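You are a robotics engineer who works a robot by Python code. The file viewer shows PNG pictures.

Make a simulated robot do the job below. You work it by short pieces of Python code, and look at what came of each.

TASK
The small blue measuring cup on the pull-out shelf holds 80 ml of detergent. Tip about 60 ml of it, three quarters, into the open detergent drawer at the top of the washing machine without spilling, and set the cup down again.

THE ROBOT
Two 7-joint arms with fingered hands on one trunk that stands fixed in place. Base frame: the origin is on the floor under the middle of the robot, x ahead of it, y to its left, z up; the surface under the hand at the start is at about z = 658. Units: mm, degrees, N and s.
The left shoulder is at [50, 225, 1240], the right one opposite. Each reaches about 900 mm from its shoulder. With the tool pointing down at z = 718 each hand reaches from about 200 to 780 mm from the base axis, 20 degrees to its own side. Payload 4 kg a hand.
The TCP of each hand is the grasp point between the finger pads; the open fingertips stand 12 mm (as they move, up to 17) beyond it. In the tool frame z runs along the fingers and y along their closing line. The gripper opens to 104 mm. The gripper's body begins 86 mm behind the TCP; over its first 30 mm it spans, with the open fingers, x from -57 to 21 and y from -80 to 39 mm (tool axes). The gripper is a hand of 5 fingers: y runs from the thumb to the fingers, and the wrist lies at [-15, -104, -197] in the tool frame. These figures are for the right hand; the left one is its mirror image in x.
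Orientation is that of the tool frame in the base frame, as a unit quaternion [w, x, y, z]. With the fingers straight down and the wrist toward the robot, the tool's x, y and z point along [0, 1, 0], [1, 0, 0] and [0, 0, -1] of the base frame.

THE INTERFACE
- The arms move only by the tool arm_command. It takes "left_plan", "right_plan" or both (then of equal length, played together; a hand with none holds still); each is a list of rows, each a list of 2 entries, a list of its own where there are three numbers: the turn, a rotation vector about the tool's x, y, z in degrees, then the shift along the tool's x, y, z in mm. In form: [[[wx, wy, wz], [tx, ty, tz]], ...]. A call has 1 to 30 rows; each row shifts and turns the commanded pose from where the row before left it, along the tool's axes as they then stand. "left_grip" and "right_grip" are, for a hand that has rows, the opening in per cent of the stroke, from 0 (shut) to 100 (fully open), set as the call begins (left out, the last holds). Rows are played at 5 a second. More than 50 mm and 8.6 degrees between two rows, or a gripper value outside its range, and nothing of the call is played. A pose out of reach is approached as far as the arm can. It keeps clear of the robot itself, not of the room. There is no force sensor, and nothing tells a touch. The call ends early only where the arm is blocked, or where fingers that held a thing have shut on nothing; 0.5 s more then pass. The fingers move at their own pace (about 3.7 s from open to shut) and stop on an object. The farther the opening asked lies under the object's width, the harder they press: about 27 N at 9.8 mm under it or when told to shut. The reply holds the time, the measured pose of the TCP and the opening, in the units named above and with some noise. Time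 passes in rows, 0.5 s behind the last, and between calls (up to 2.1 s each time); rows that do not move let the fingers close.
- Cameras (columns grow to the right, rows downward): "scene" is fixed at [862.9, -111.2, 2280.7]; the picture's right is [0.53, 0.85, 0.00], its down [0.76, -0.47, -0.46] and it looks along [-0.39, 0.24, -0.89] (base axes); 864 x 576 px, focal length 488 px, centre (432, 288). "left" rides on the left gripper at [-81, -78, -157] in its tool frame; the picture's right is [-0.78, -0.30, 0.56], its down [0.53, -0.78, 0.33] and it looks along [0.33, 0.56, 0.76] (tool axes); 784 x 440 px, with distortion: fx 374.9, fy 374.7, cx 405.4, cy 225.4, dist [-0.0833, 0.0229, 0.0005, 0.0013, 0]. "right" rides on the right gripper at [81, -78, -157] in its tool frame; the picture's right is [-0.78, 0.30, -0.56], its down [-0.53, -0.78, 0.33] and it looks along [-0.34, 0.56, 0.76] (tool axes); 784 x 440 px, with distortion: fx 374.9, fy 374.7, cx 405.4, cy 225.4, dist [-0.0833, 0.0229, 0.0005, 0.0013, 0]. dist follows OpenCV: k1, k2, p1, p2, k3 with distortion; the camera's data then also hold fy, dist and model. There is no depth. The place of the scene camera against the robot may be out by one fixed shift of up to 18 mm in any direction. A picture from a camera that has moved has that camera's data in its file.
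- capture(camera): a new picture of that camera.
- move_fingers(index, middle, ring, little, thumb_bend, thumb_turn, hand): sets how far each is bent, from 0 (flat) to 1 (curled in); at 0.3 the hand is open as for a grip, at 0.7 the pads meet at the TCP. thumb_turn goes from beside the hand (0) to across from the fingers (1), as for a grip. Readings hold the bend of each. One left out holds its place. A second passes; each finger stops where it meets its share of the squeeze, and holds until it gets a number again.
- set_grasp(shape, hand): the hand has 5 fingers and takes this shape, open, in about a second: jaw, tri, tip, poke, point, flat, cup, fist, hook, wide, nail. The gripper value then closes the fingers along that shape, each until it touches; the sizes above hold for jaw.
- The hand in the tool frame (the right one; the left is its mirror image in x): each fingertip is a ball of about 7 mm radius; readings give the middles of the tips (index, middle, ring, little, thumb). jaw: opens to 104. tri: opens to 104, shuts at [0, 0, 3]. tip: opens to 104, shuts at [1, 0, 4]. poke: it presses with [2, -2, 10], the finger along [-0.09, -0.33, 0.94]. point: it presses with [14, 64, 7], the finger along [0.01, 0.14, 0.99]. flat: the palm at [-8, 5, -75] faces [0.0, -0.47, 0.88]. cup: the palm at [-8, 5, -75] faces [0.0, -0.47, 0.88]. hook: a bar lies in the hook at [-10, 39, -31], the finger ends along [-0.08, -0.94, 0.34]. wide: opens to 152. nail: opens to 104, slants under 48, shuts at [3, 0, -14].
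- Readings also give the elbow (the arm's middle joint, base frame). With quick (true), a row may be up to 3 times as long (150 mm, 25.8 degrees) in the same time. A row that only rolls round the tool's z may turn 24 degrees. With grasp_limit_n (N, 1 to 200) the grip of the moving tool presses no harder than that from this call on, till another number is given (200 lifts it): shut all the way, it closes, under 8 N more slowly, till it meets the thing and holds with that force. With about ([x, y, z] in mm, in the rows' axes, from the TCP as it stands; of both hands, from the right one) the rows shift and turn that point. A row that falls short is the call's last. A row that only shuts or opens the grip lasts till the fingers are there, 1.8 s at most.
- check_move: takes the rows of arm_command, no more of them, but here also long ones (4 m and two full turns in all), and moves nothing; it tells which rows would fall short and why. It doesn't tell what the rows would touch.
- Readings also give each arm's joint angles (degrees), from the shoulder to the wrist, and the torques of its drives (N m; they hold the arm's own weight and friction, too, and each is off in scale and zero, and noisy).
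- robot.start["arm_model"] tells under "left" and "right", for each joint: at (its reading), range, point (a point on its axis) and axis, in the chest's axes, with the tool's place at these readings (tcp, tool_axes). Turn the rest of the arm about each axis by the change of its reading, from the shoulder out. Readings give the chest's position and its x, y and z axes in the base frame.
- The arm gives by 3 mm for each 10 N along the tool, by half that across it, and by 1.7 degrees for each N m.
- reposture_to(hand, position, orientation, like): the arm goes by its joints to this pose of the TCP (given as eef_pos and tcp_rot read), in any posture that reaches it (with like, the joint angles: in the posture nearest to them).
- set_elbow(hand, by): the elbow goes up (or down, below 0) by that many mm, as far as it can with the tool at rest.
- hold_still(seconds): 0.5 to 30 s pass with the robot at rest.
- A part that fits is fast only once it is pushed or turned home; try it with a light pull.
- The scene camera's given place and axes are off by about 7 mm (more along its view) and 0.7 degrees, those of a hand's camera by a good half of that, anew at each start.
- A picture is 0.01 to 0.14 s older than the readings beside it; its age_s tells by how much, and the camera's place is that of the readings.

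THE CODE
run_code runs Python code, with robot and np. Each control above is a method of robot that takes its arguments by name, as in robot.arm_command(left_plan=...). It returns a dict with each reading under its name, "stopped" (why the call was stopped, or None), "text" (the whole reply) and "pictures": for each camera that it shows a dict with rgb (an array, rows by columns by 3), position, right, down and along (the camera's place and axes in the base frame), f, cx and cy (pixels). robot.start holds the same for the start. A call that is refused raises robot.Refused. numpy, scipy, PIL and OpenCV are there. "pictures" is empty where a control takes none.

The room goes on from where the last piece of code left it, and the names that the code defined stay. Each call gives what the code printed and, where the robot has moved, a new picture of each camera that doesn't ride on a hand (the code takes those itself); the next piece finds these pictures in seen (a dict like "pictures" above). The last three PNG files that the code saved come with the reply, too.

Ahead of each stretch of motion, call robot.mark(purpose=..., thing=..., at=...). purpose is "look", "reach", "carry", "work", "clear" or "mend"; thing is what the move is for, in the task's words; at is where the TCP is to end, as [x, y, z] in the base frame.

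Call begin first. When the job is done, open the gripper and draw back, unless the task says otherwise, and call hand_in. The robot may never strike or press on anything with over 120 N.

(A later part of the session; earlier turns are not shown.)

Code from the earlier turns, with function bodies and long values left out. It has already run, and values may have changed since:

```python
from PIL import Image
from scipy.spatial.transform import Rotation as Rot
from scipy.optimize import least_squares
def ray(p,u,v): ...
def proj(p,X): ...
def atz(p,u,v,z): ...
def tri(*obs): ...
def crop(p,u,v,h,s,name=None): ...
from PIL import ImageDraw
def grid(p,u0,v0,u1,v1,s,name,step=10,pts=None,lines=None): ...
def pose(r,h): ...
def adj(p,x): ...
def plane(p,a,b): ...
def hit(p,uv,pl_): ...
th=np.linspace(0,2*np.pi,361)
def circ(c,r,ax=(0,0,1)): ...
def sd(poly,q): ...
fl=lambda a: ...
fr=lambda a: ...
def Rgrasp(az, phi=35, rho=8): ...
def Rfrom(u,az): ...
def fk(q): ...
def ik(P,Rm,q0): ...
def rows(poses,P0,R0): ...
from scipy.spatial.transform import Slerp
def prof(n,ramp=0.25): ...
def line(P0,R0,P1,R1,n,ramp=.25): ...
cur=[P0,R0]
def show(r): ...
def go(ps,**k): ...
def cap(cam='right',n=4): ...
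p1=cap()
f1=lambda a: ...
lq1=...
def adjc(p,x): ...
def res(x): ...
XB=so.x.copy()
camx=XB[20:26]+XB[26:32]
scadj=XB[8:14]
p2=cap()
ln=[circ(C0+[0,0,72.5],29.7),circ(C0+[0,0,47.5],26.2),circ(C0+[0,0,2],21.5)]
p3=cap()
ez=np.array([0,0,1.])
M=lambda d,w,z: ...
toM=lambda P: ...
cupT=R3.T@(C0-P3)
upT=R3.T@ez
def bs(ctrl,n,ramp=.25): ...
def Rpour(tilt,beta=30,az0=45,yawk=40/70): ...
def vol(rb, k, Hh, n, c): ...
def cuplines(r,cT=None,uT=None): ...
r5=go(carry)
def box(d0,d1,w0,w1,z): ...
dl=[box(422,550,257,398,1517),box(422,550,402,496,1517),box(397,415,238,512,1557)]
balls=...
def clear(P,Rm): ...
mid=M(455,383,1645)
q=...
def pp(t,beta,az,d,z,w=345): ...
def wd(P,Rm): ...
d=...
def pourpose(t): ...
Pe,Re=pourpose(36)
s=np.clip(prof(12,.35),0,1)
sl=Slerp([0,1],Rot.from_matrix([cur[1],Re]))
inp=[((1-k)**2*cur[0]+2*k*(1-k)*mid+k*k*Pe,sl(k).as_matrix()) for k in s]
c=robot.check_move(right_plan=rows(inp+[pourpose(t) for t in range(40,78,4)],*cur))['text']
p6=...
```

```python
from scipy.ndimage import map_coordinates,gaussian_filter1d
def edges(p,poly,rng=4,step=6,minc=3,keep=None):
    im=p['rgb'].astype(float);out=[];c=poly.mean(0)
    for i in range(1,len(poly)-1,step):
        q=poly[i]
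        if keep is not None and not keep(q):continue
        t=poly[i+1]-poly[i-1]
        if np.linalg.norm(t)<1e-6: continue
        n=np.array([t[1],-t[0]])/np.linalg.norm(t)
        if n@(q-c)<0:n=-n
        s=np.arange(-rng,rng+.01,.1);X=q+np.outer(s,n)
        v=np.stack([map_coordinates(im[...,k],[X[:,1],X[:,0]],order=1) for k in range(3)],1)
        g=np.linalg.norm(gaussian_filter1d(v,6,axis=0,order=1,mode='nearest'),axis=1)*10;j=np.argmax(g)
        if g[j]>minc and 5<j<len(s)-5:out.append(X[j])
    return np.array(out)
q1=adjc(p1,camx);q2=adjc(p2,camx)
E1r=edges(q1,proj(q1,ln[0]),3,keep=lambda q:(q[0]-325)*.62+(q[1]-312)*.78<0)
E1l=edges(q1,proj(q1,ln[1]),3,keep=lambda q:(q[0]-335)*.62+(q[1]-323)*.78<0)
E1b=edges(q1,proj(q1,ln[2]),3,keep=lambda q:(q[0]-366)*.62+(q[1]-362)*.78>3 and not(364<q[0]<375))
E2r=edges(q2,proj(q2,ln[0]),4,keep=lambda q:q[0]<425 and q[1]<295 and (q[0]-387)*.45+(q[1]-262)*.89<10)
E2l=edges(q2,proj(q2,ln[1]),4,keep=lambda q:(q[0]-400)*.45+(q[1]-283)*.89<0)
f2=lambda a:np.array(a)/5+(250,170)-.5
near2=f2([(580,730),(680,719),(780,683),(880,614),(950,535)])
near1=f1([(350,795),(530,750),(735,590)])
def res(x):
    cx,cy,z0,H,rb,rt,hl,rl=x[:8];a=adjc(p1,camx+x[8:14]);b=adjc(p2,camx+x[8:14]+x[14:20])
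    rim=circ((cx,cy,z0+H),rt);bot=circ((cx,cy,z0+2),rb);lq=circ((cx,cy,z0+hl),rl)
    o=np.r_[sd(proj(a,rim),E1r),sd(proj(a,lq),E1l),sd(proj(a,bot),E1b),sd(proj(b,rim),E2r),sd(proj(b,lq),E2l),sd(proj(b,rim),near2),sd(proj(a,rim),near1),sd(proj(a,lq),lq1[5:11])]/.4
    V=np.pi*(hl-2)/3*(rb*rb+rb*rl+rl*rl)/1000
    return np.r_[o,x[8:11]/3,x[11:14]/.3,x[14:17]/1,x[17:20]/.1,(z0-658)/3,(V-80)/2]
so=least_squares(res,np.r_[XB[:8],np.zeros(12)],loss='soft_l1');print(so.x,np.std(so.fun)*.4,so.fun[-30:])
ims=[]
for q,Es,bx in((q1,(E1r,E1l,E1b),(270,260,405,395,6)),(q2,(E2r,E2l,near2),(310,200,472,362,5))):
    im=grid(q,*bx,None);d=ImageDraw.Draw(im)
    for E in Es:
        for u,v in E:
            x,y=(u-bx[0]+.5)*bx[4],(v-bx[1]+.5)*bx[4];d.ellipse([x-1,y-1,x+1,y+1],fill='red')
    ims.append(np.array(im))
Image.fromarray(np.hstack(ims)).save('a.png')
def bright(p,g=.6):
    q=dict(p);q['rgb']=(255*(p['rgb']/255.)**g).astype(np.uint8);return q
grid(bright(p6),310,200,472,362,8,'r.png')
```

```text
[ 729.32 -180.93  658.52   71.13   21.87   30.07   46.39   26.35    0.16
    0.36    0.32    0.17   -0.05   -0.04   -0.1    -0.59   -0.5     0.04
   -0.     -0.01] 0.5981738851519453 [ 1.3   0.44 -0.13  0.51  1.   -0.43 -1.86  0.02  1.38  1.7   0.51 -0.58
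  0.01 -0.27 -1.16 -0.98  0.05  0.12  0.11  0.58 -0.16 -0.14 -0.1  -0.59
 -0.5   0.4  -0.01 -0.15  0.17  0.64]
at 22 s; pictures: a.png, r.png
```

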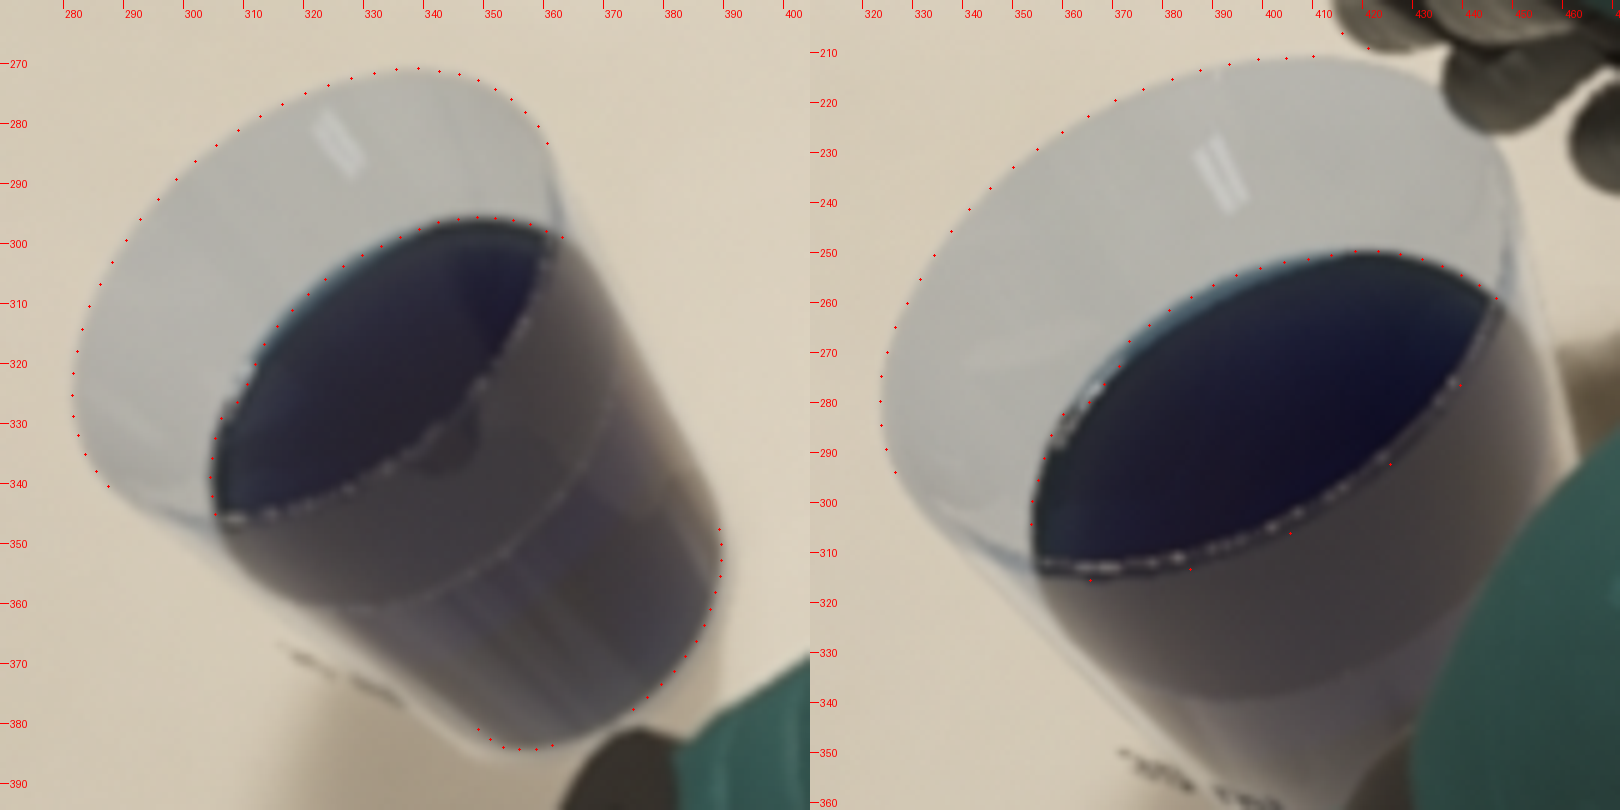

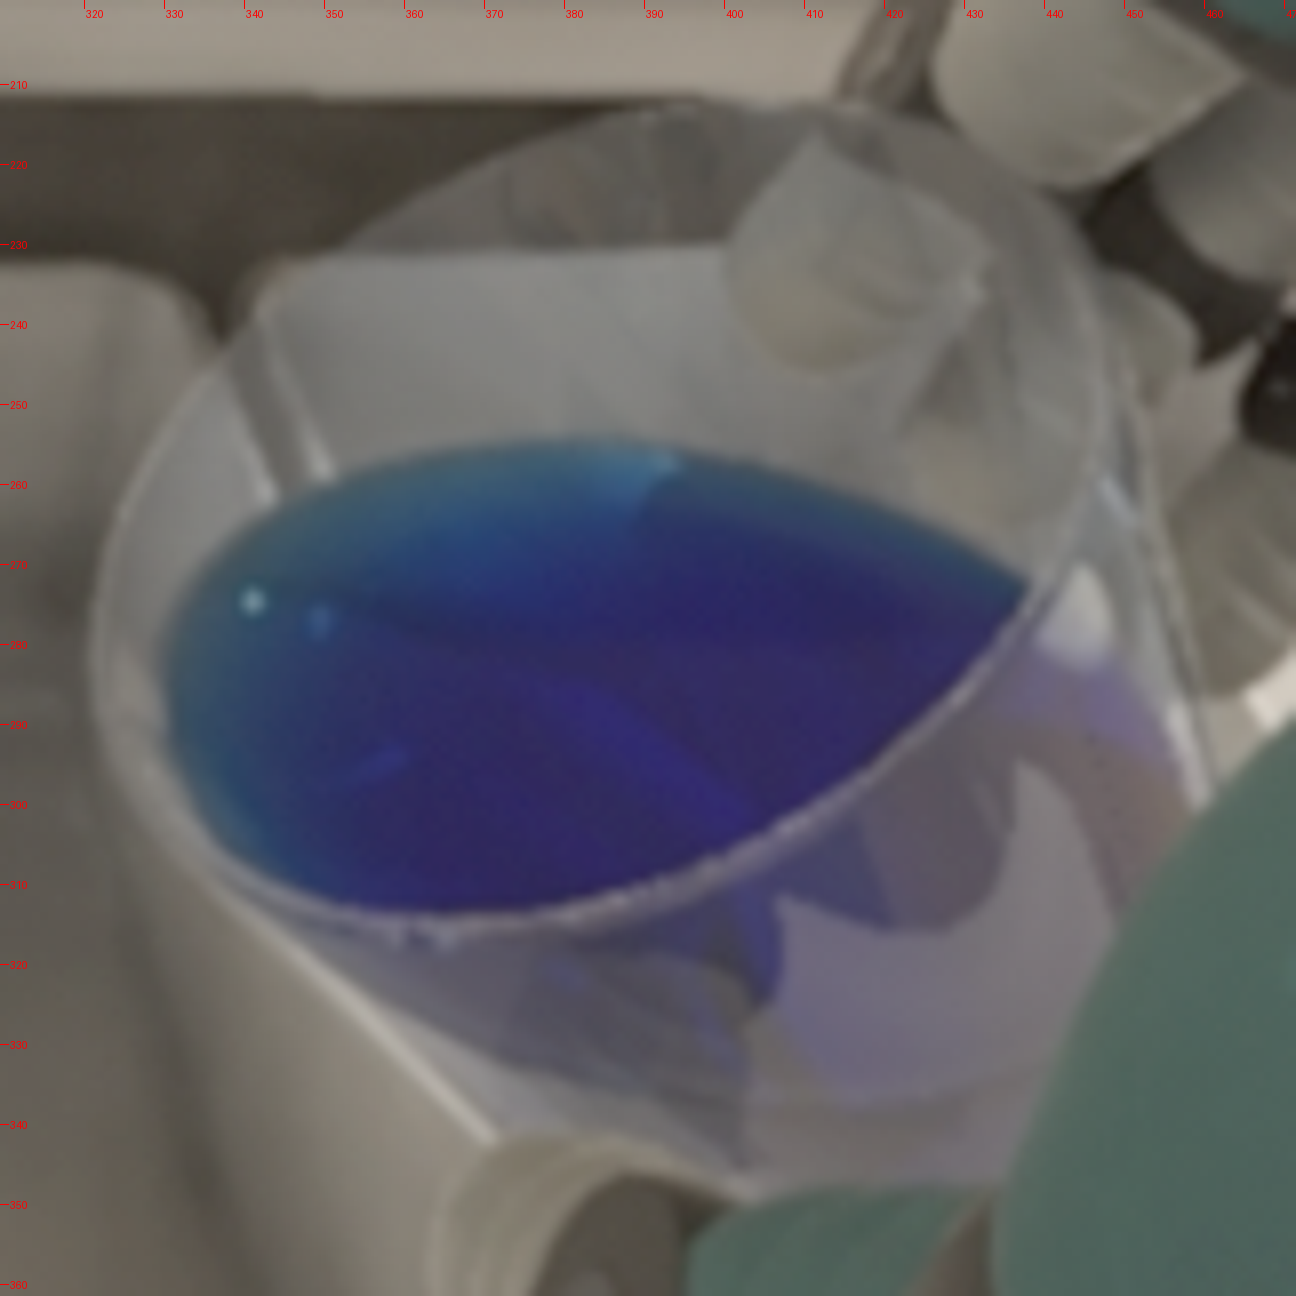

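```python
RB,KK,HI,RT=21.75,0.101,69.1,30.05
def liq(c,a,zl):
    # outline of the surface z=zl in cup with inner bottom centre c, axis a
    e1=np.cross(a,[0.1,1,0.03]);e1/=np.linalg.norm(e1);e2=np.cross(a,e1)
    U=np.outer(np.cos(th),e1)+np.outer(np.sin(th),e2)
    h=(zl-c[2]-RB*U[:,2])/(a[2]+KK*U[:,2]);k=(h>=0)&(h<=HI)
    return (c+np.outer(h,a)+(RB+KK*h)[:,None]*U)[k]
def volat(c,a,zl): return vol(RB,KK,HI,np.array([np.hypot(a[0],a[1]),0,a[2]]),zl-c[2])
def camB(q):
    B=np.c_[q['right'],q['down'],q['along']];u,_,v=np.linalg.svd(B);return u@v
f8=lambda a:np.array(a)/8+(310,200)-.5
q3=adjc(p3,camx);cC=camB(q3).T@(np.array([729.3,-180.9,660.5])-q3['position']);aC=camB(q3).T@ez
def fit(p,rimp,silp,lqp,name='r.png'):
    q=adjc(p,camx);B=camB(q);c0=q['position']+B@cC;a0=B@aC
    def un(x):
        a=Rot.from_rotvec(np.radians(x[3:6])).apply(a0);return c0+40*a0+x[:3]-40*a,a
    def f(x):
        c,a=un(x);rim=circ(c+HI*a,RT,a);o=[x[:3]/2,x[3:6]/2]
        if len(rimp):o.append(sd(proj(q,rim),rimp)/.5)
        if len(silp):o.append(sd(proj(q,np.r_[rim,circ(c,RB+1.3,a)]),silp)/.7)
        o.append(sd(proj(q,liq(c,a,x[6])),lqp)/.7)
        return np.concatenate(o)
    lipz=circ(c0+HI*a0,RB+KK*HI,a0)[:,2].min()
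    s=least_squares(f,np.r_[np.zeros(6),min(lipz,c0[2]+40*a0[2])]);c,a=un(s.x)
    lipz=circ(c+HI*a,RB+KK*HI,a)[:,2].min()
    print('x',s.x,'rms',np.std(s.fun),'tilt',np.degrees(np.arccos(a[2])),'head',s.x[6]-lipz,'V',volat(c,a,s.x[6]))
    grid(bright(q),310,200,472,362,8,name,lines=[circ(c+HI*a,RT,a),liq(c,a,s.x[6]),circ(c,RB,a)])
    return B.T@(c-q['position']),B.T@a
rim6=f8([(340,245),(450,180),(600,115),(780,97),(950,128),(1080,225),(200,375),(120,510),(88,660),(120,795),(470,935),(680,893),(880,775),(985,675)])
sil6=f8([(300,965),(480,1140),(1210,740),(1170,540)])
lq6=f8([(165,680),(185,590),(270,508),(420,455),(580,435),(750,458),(900,515),(1025,582),(185,790),(500,1060),(650,1095),(870,1110),(1120,675)])
cC6,aC6=fit(p6,rim6,sil6,lq6)
for t in (60,63,66,68,69,70,71,72,74):
    n=np.array([-np.sin(np.radians(t)),0,np.cos(np.radians(t))]);lip=np.array([RB+KK*HI,0,HI])
    print(t,[round(float(vol(RB,KK,HI,n,n@lip+h)),1) for h in (0,1,2,3)])
```

```text
x [  -2.39   -0.32   -0.16    0.1     0.73   -0.38 1600.13] rms 0.9372252047578791 tilt 35.410412975030226 head -3.7306624341968018 V 81.32633293713009
60 [39.8, 43.0, 46.4, 49.9]
63 [32.6, 35.8, 39.0, 42.3]
66 [26.0, 28.9, 32.0, 35.2]
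68 [21.8, 24.6, 27.6, 30.6]
69 [19.8, 22.6, 25.5, 28.5]
70 [17.9, 20.6, 23.4, 26.3]
71 [16.1, 18.7, 21.4, 24.3]
72 [14.3, 16.8, 19.4, 22.2]
74 [11.0, 13.3, 15.8, 18.4]
at 22 s; pictures: r.png
```

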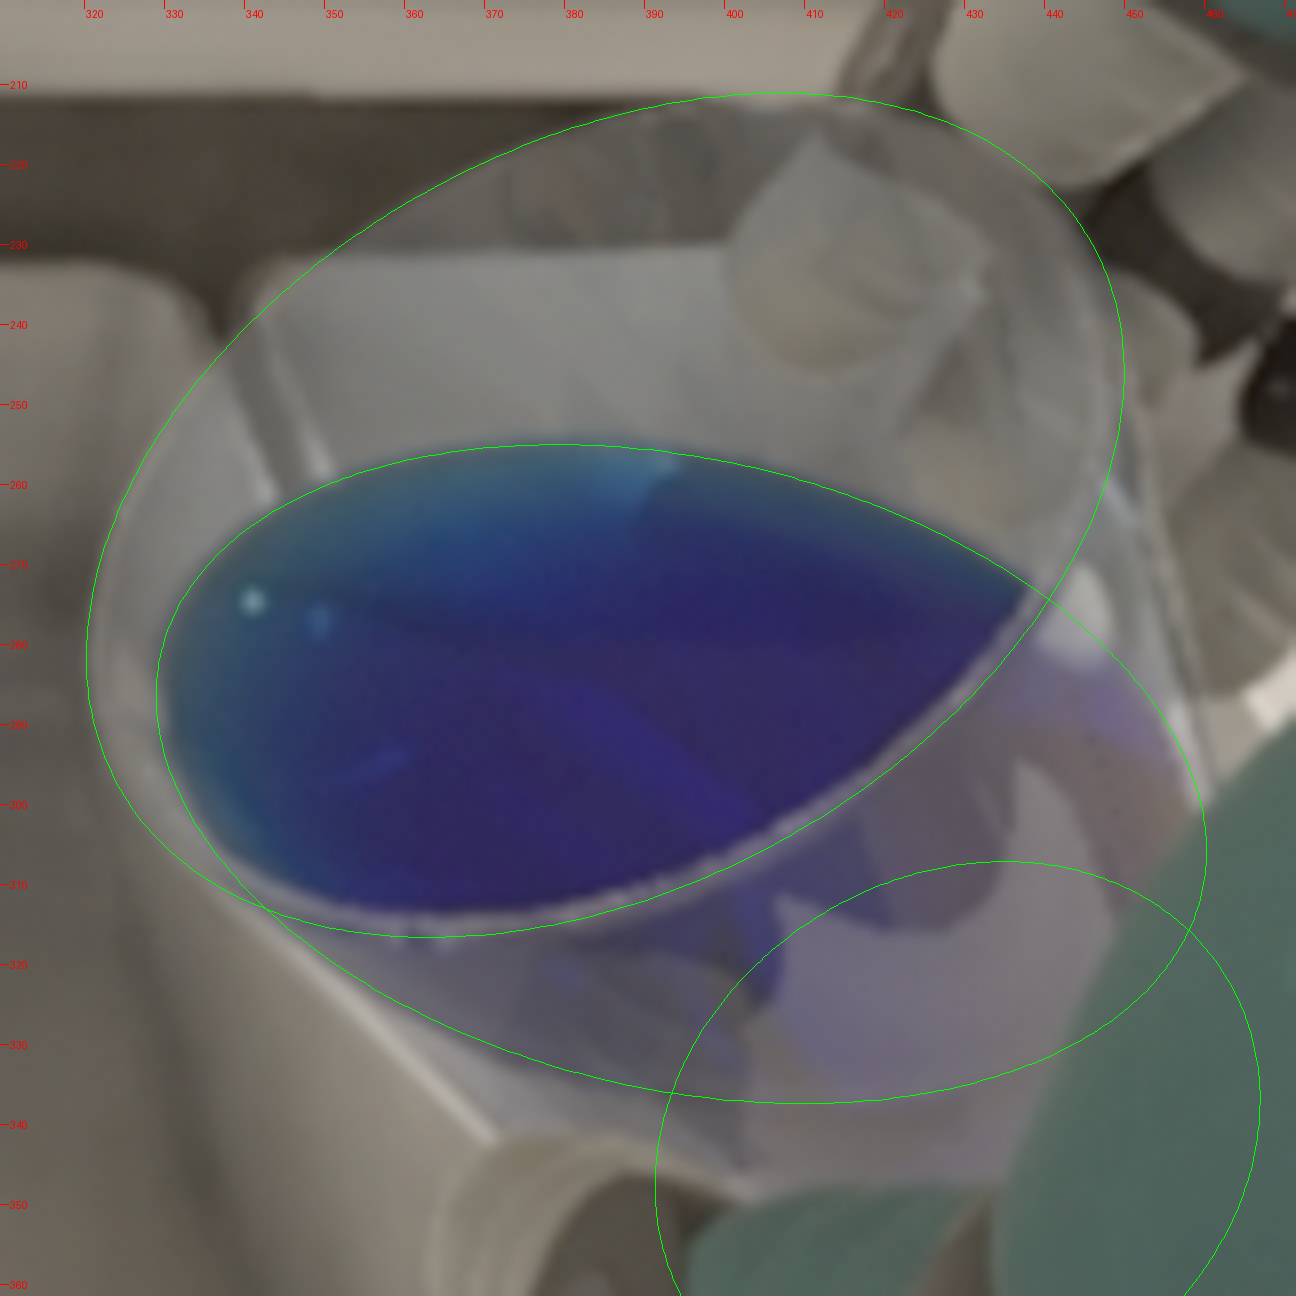

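```python
cC,aC=cC6,aC6
r7=go([pourpose(36+31*k) for k in prof(22,.2)]+[pourpose(67)]*3)
p7=cap();s7=adj(cap('scene'),scadj)
grid(bright(p7),150,100,600,440,3,'a.png',20)
grid(bright(p7),310,200,472,362,8,'r.png')
grid(s7,330,160,560,400,5,'s.png',20)
```

```text
t 27.4 stop None P [ 597.9  118.7 1592.7] dP [-0.85 -0.2  -0.3 ] dR [ 0.07 -0.06  0.02] w 47.6
 q [135.1, 0.1, -79.3, 40.0, 101.5, -60.9, 5.0] elbow [292.7, -206.9, 1490.5] 
 bend [0.49, 0.51, 0.55, 0.56, 0.53, 1.0] [[5.8, 33.8, 3.8], [-10.7, 31.9, 4.3], [-27.4, 26.9, 0.8], [-41.3, 27.8, -11.4], [0.3, -31.0, 2.7]]
at 29 s; pictures: scene, a.png, r.png, s.png
```

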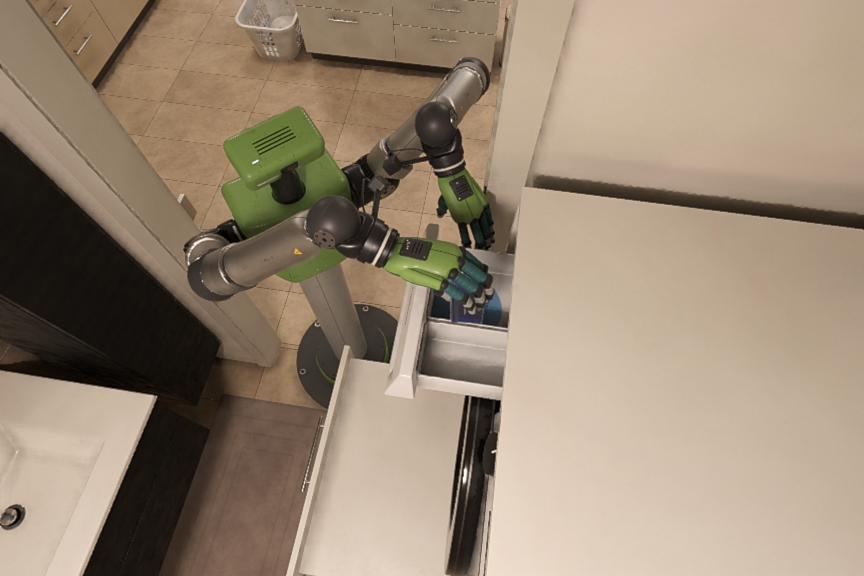

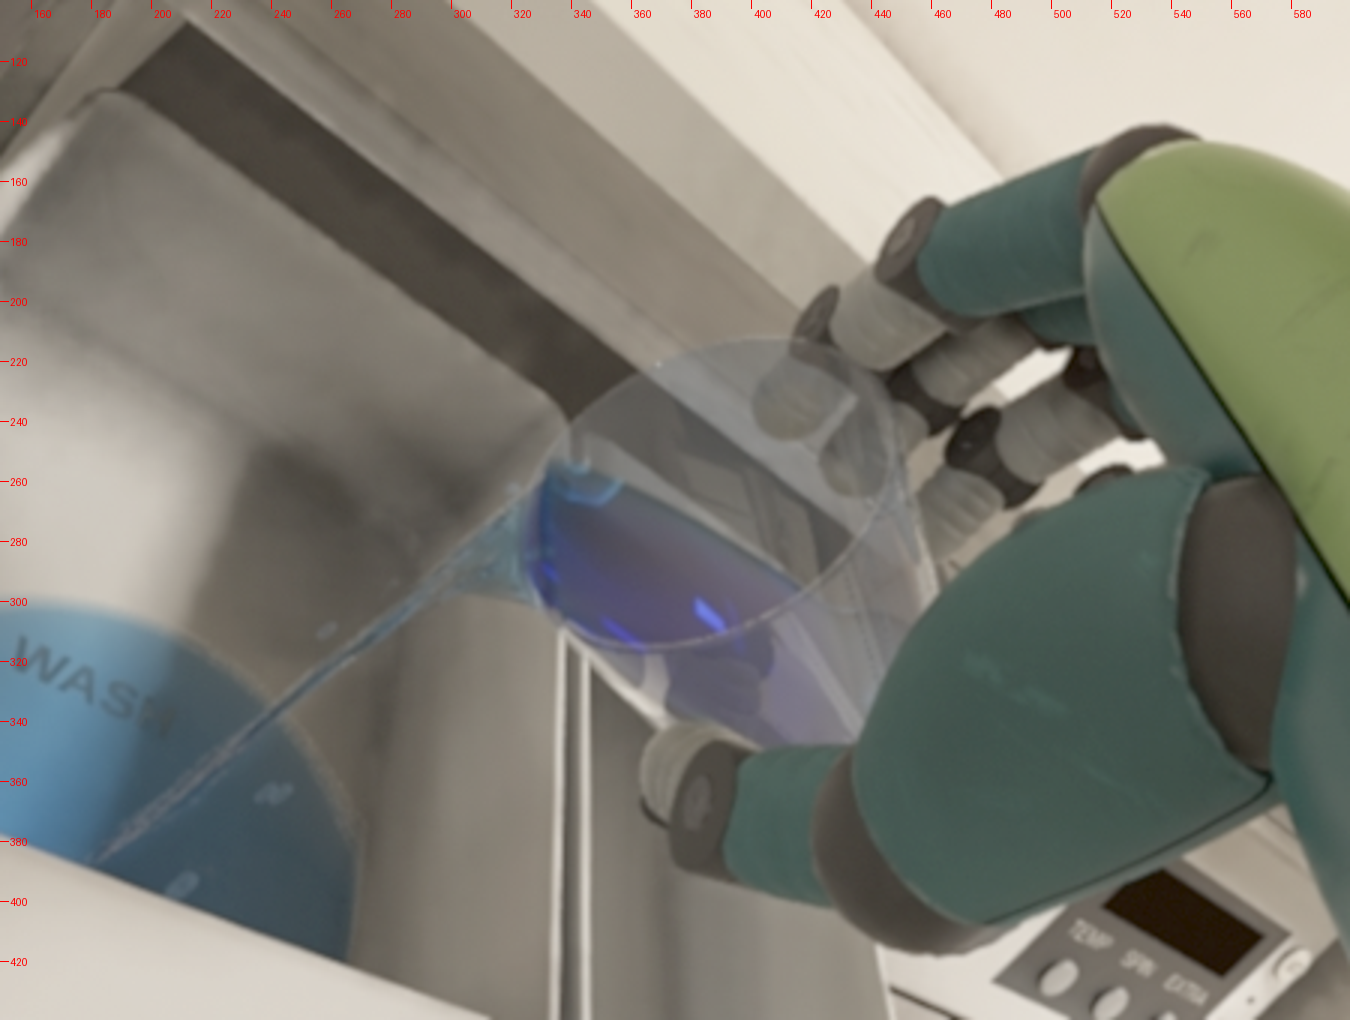

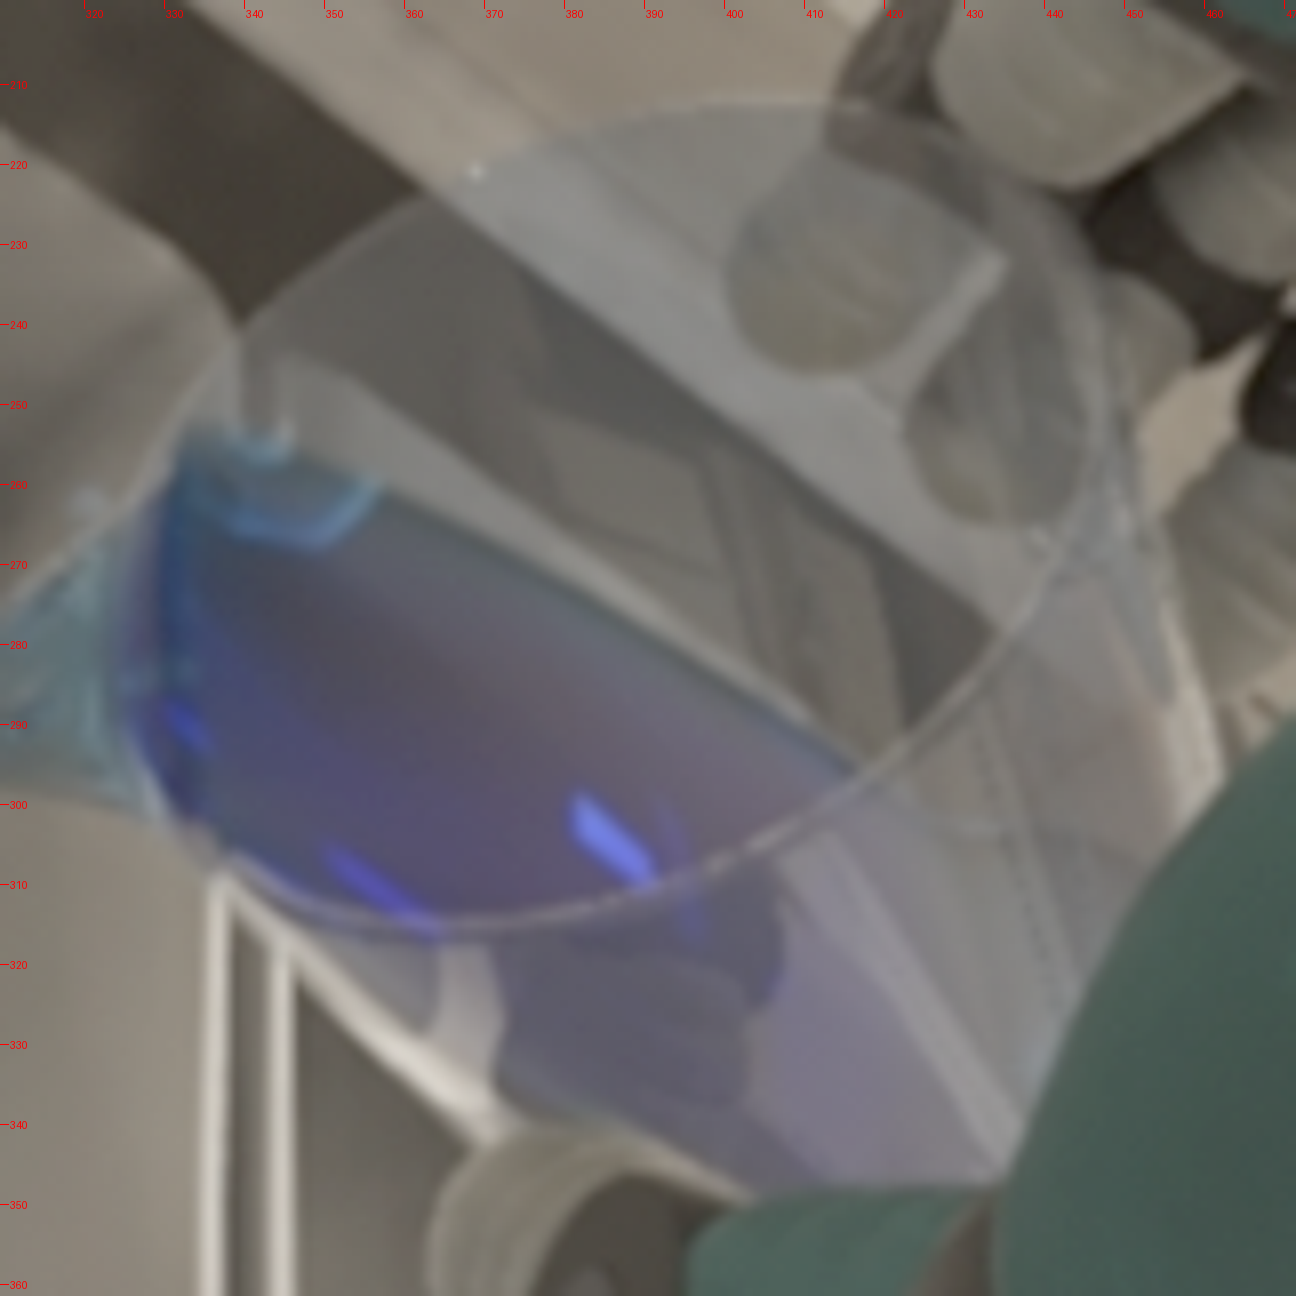

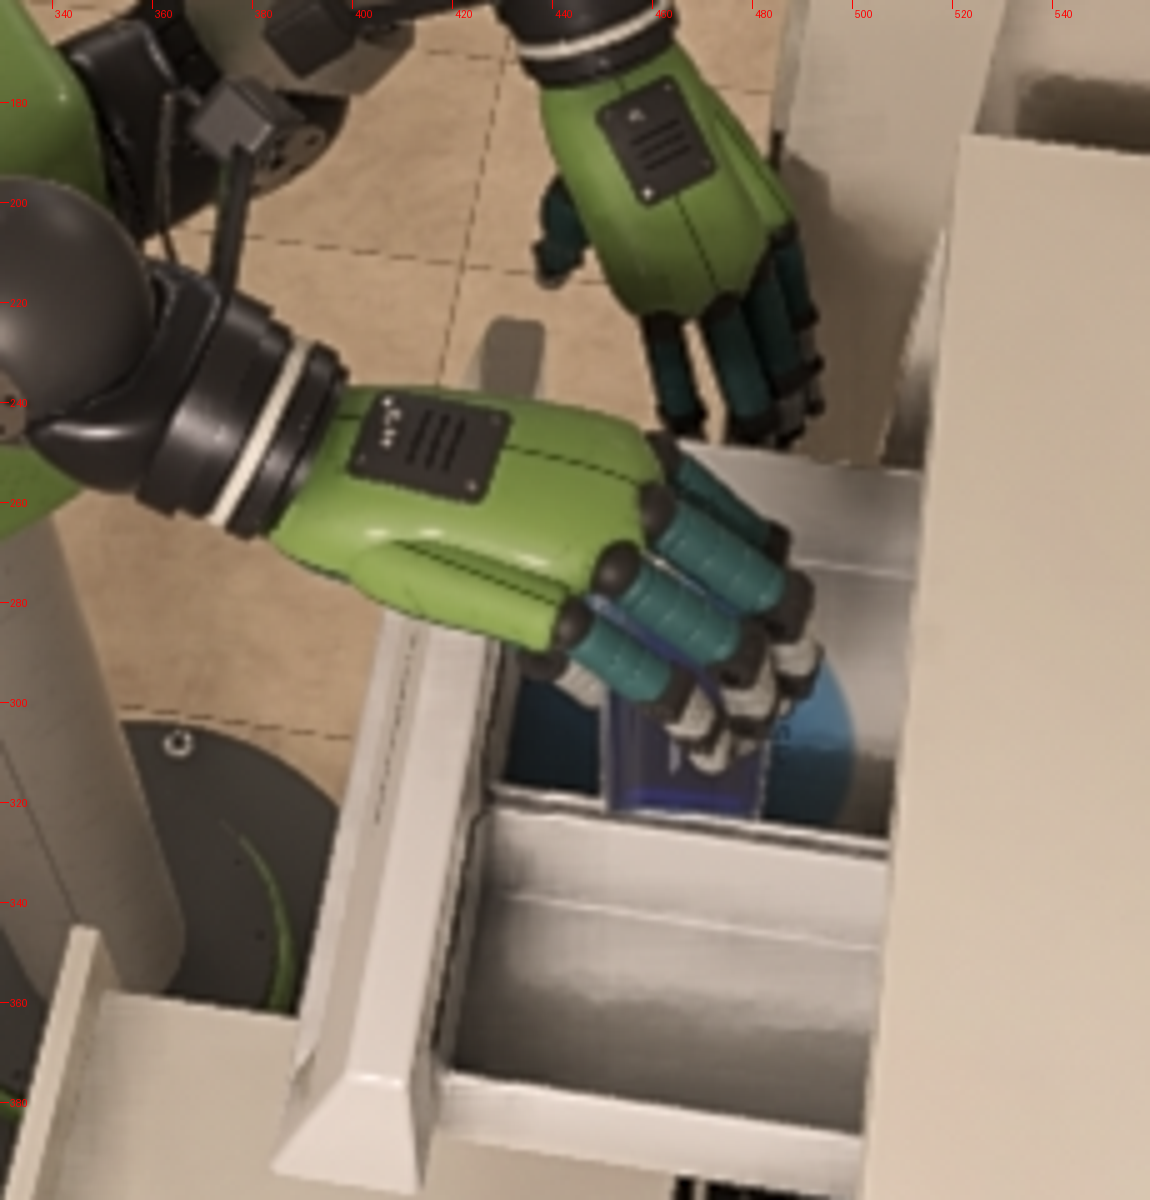

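```python
lq7=f8([(200,428),(320,455),(450,510),(600,590),(750,685),(865,768),(1010,985),(400,1025),(600,1125)])
fit(p7,rim6,sil6,lq7,'a.png')
p8=cap()
grid(bright(p8),310,200,472,362,8,'r.png')
```

```text
x [  -0.08   -0.03    0.02   -0.2    -0.32    0.07 1580.65] rms 0.9840978556088323 tilt 66.85997135461155 head 5.997718531570399 V 43.07738579957035
at 32 s; pictures: a.png, r.png
```

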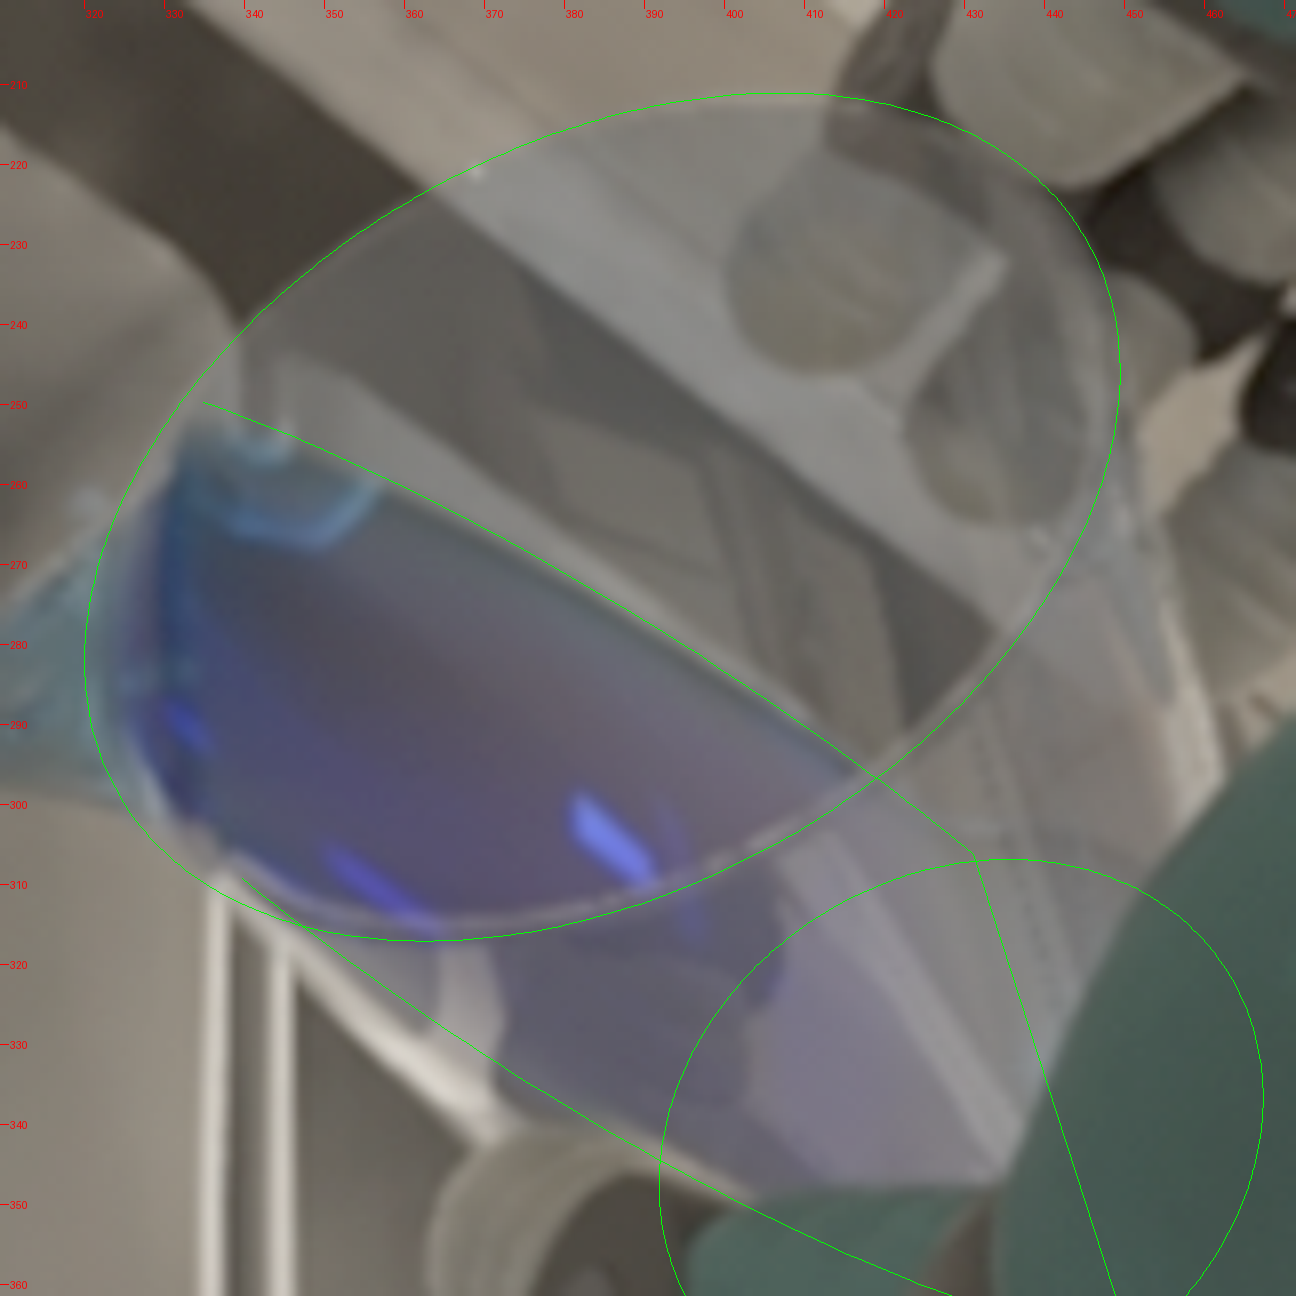

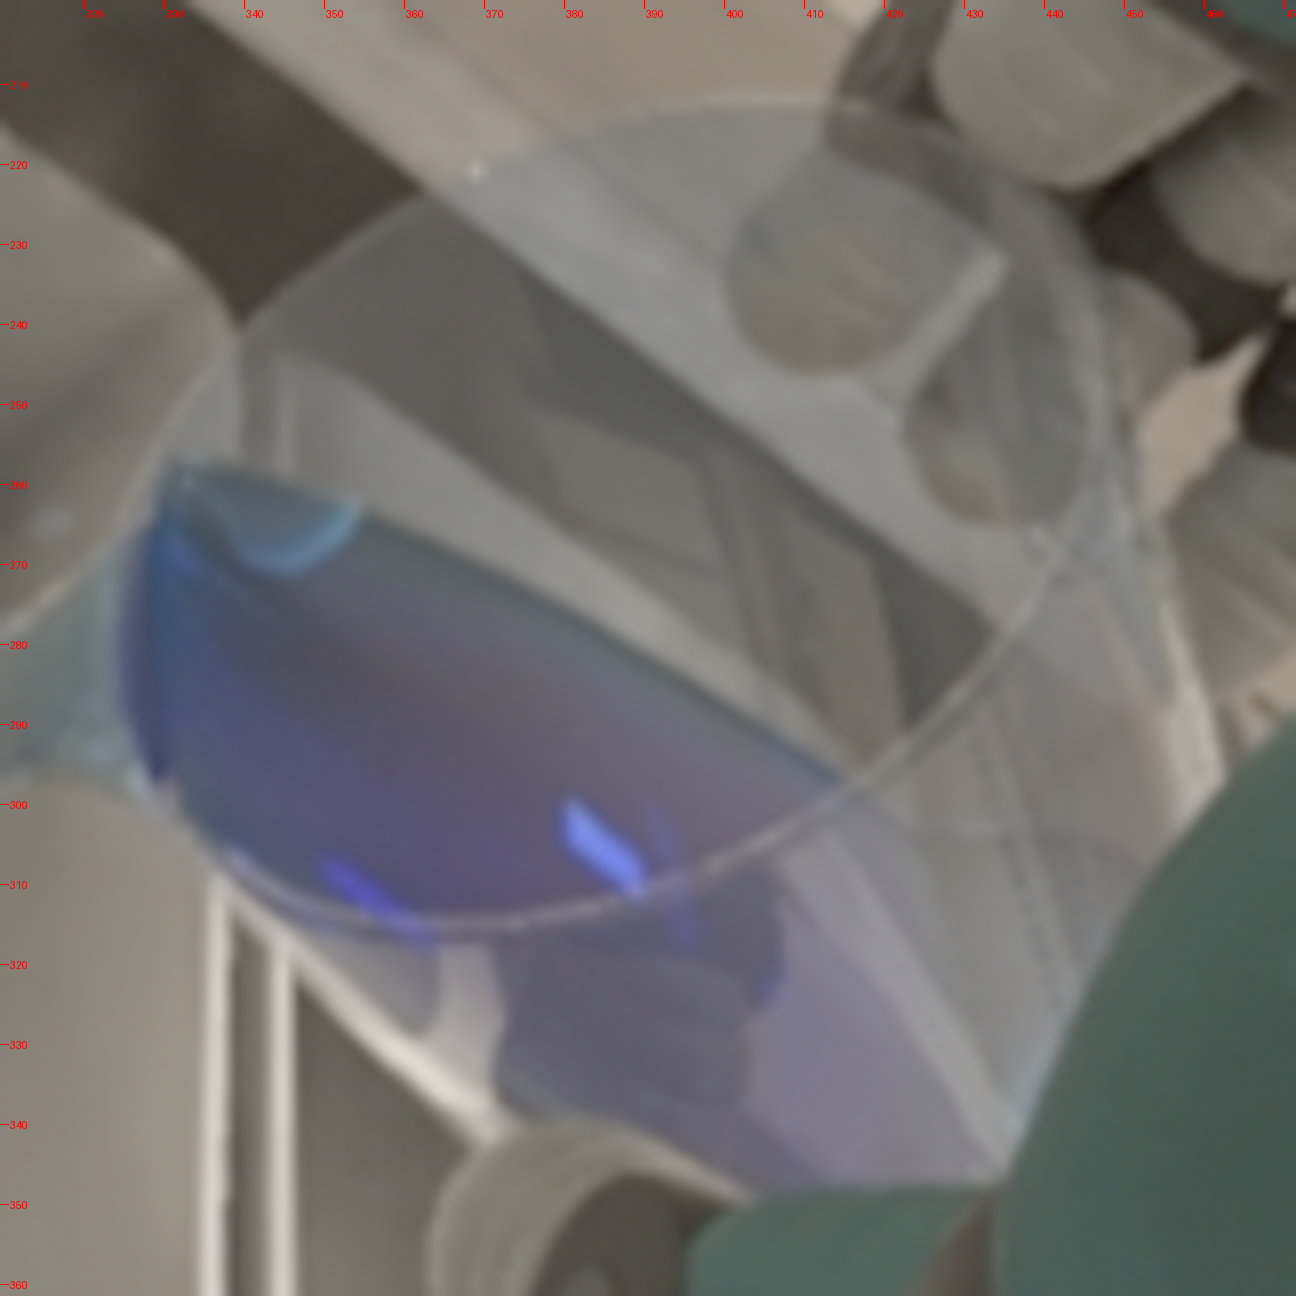

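```python
cC,aC=fit(p7,rim6,sil6,lq7,None)
def level(p,name=None):
    q=adjc(p,camx);B=camB(q);c=q['position']+B@cC;a=B@aC
    im=p['rgb'].astype(float);bl=(im[...,2]-im[...,0])/(im[...,2]+im[...,0]+10)
    bl=np.clip(bl,0.04,.2)
    lipz=circ(c+HI*a,RB+KK*HI,a)[:,2].min();zs=lipz+np.arange(-16,10,.1);sc_=[]
    rimp=proj(q,circ(c+HI*a,RB+KK*HI,a))
    for z in zs:
        X=liq(c,a,z)
        if len(X)<5: sc_.append(np.nan);continue
        side=np.cross(a,ez);side*=np.sign(side@(c-q['position']))
        uv=proj(q,X[(X-c)@side>0]);uv=uv[(uv[:,0]>358)&(uv[:,0]<408)]
        if len(uv):uv=uv[sd(rimp,uv)<-3]
        sc_.append(map_coordinates(bl,[uv[:,1],uv[:,0]],order=1).mean() if len(uv)>1 else np.nan)
    sc_=np.array(sc_);k=np.where(sc_>0.09)[0];z=zs[k.max()]
    if name: grid(bright(q),310,200,472,362,8,name,lines=[circ(c+HI*a,RT,a),liq(c,a,z)])
    return np.array([np.degrees(np.arccos(a[2])),z-lipz,volat(c,a,z)])
p9=cap(n=2)
for p in (p6,p7,p8):print(level(p))
print(level(p9,'r.png'))
print(clear(*pourpose(76)),robot.check_move(right_plan=rows([pourpose(t) for t in (70,73,76,78)],*cur))['text'])
```

```text
x [  -0.08   -0.03    0.02   -0.2    -0.32    0.07 1580.65] rms 0.9840978556088323 tilt 66.85997135461155 head 5.997718531570399 V 43.07738579957035
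[35.78 -3.   82.67]
[66.86 -4.   14.37]
[66.86 -4.4  13.55]
[66.86 -4.5  13.35]
[15.3  16.26 38.32] every row is in reach
right fingertips at the last pose, as now bent (base frame): [[609.0, 153.0, 1606.0], [620.0, 140.0, 1610.0], [627.0, 126.0, 1616.0], [632.0, 114.0, 1630.0], [586.0, 101.0, 1574.0]]
at 35 s; pictures: scene, r.png
```

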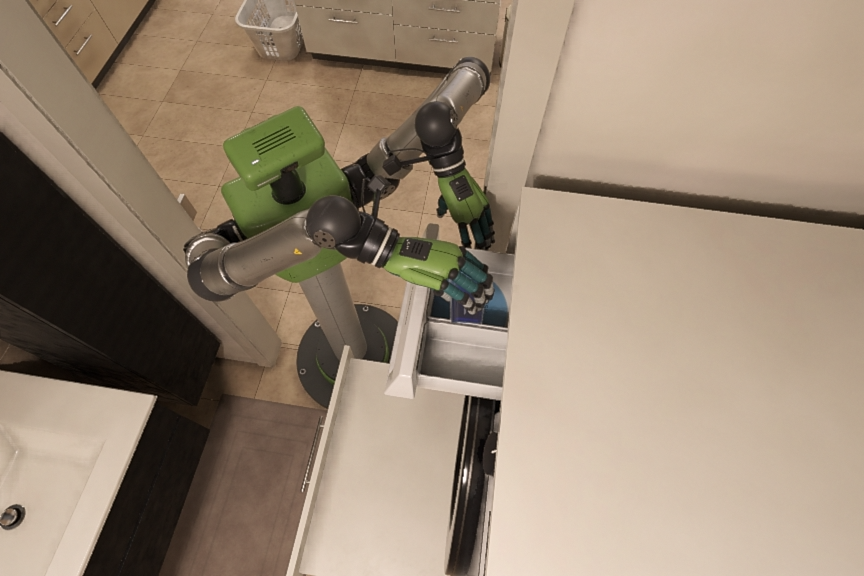

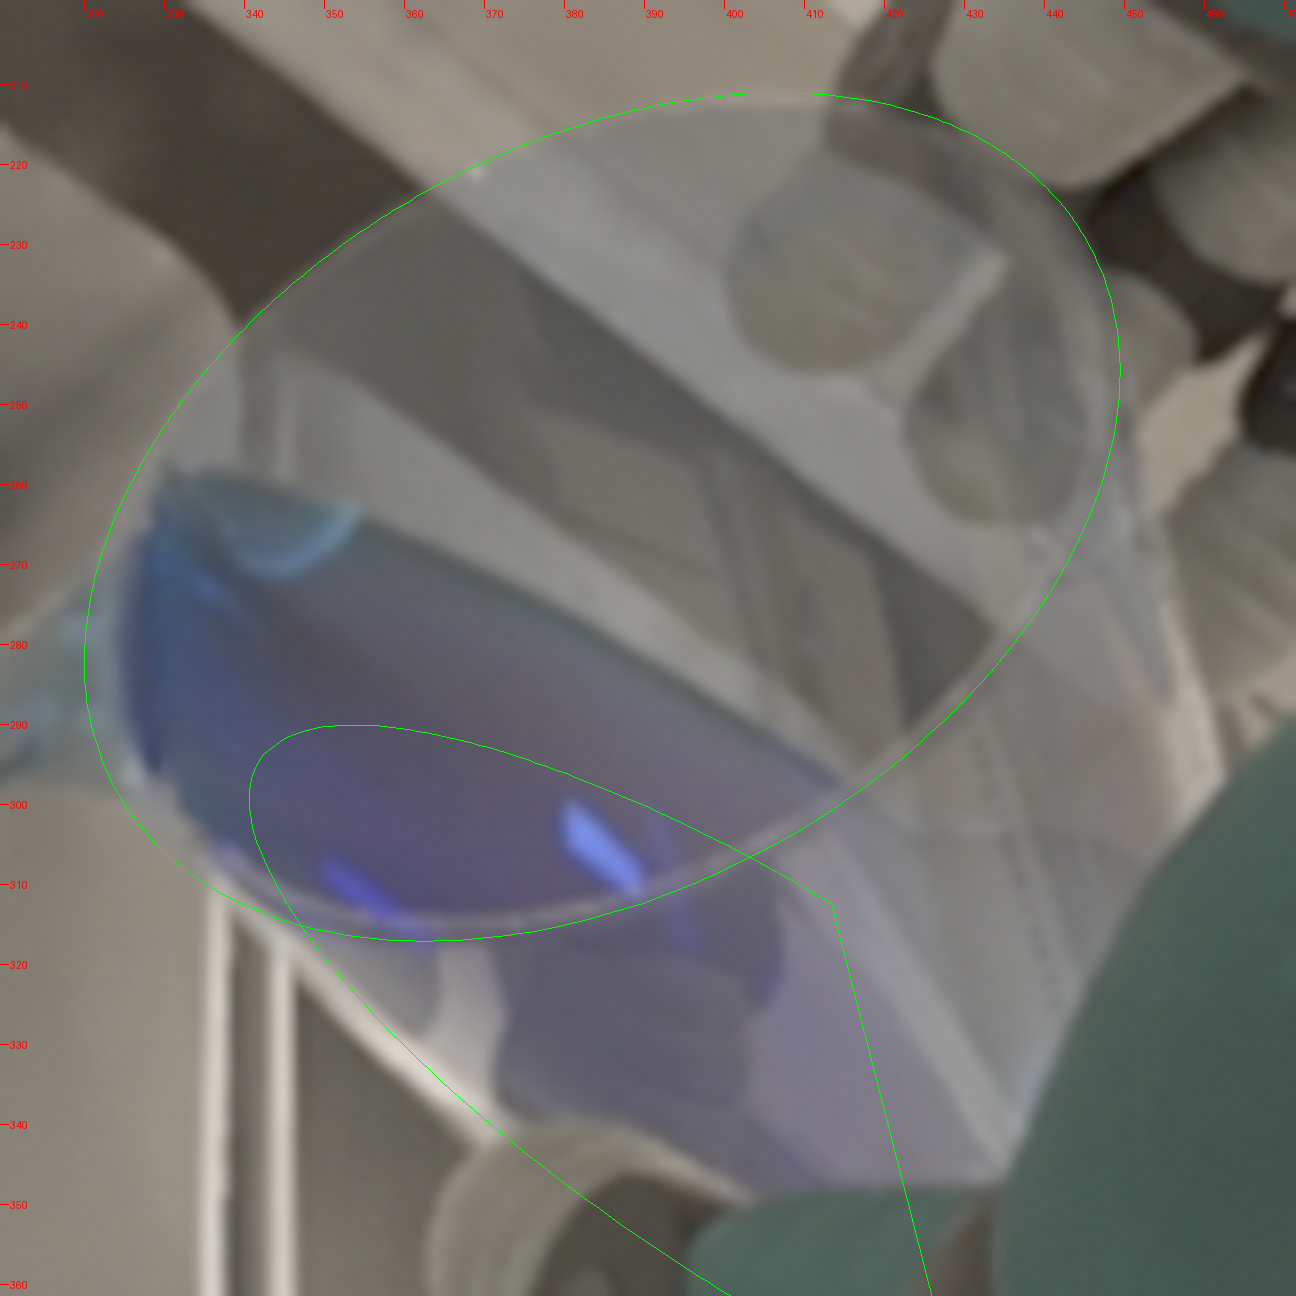

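```python
def level(p,name=None,lo=-1,hi=9):
    q=adjc(p,camx);B=camB(q);c=q['position']+B@cC;a=B@aC
    im=p['rgb'].astype(float);bl=np.log(im[...,0]+10)
    lipz=circ(c+HI*a,RB+KK*HI,a)[:,2].min();zs=lipz+np.arange(lo,hi,.05);sc_=[]
    us=np.arange(358,402,2.);side=np.cross(a,ez);side*=np.sign(side@(c-q['position']))
    for z in zs:
        X=liq(c,a,z);uv=proj(q,X[(X-c)@side>0]);uv=uv[np.argsort(uv[:,0])]
        sc_.append(map_coordinates(bl,[np.interp(us,*uv.T),us],order=1).mean())
    g=gaussian_filter1d(np.array(sc_),5,order=1,mode='nearest');z=zs[np.argmax(g)]
    if name: grid(bright(q),290,200,472,362,7,name,lines=[circ(c+HI*a,RT,a),liq(c,a,z)])
    return np.array([np.degrees(np.arccos(a[2])),z-lipz,volat(c,a,z),g.max()*20])
p10=cap(n=2)
for p in (p7,p8,p9):print(level(p))
print(level(p10,'r.png'))
grid(bright(p10),50,100,600,440,2,'a.png',20)
```

```text
[66.86  5.65 41.9   0.47]
[66.86  4.2  37.08  0.53]
[66.86  3.95 36.26  0.53]
[66.86  3.8  35.77  0.53]
at 38 s; pictures: r.png, a.png
```

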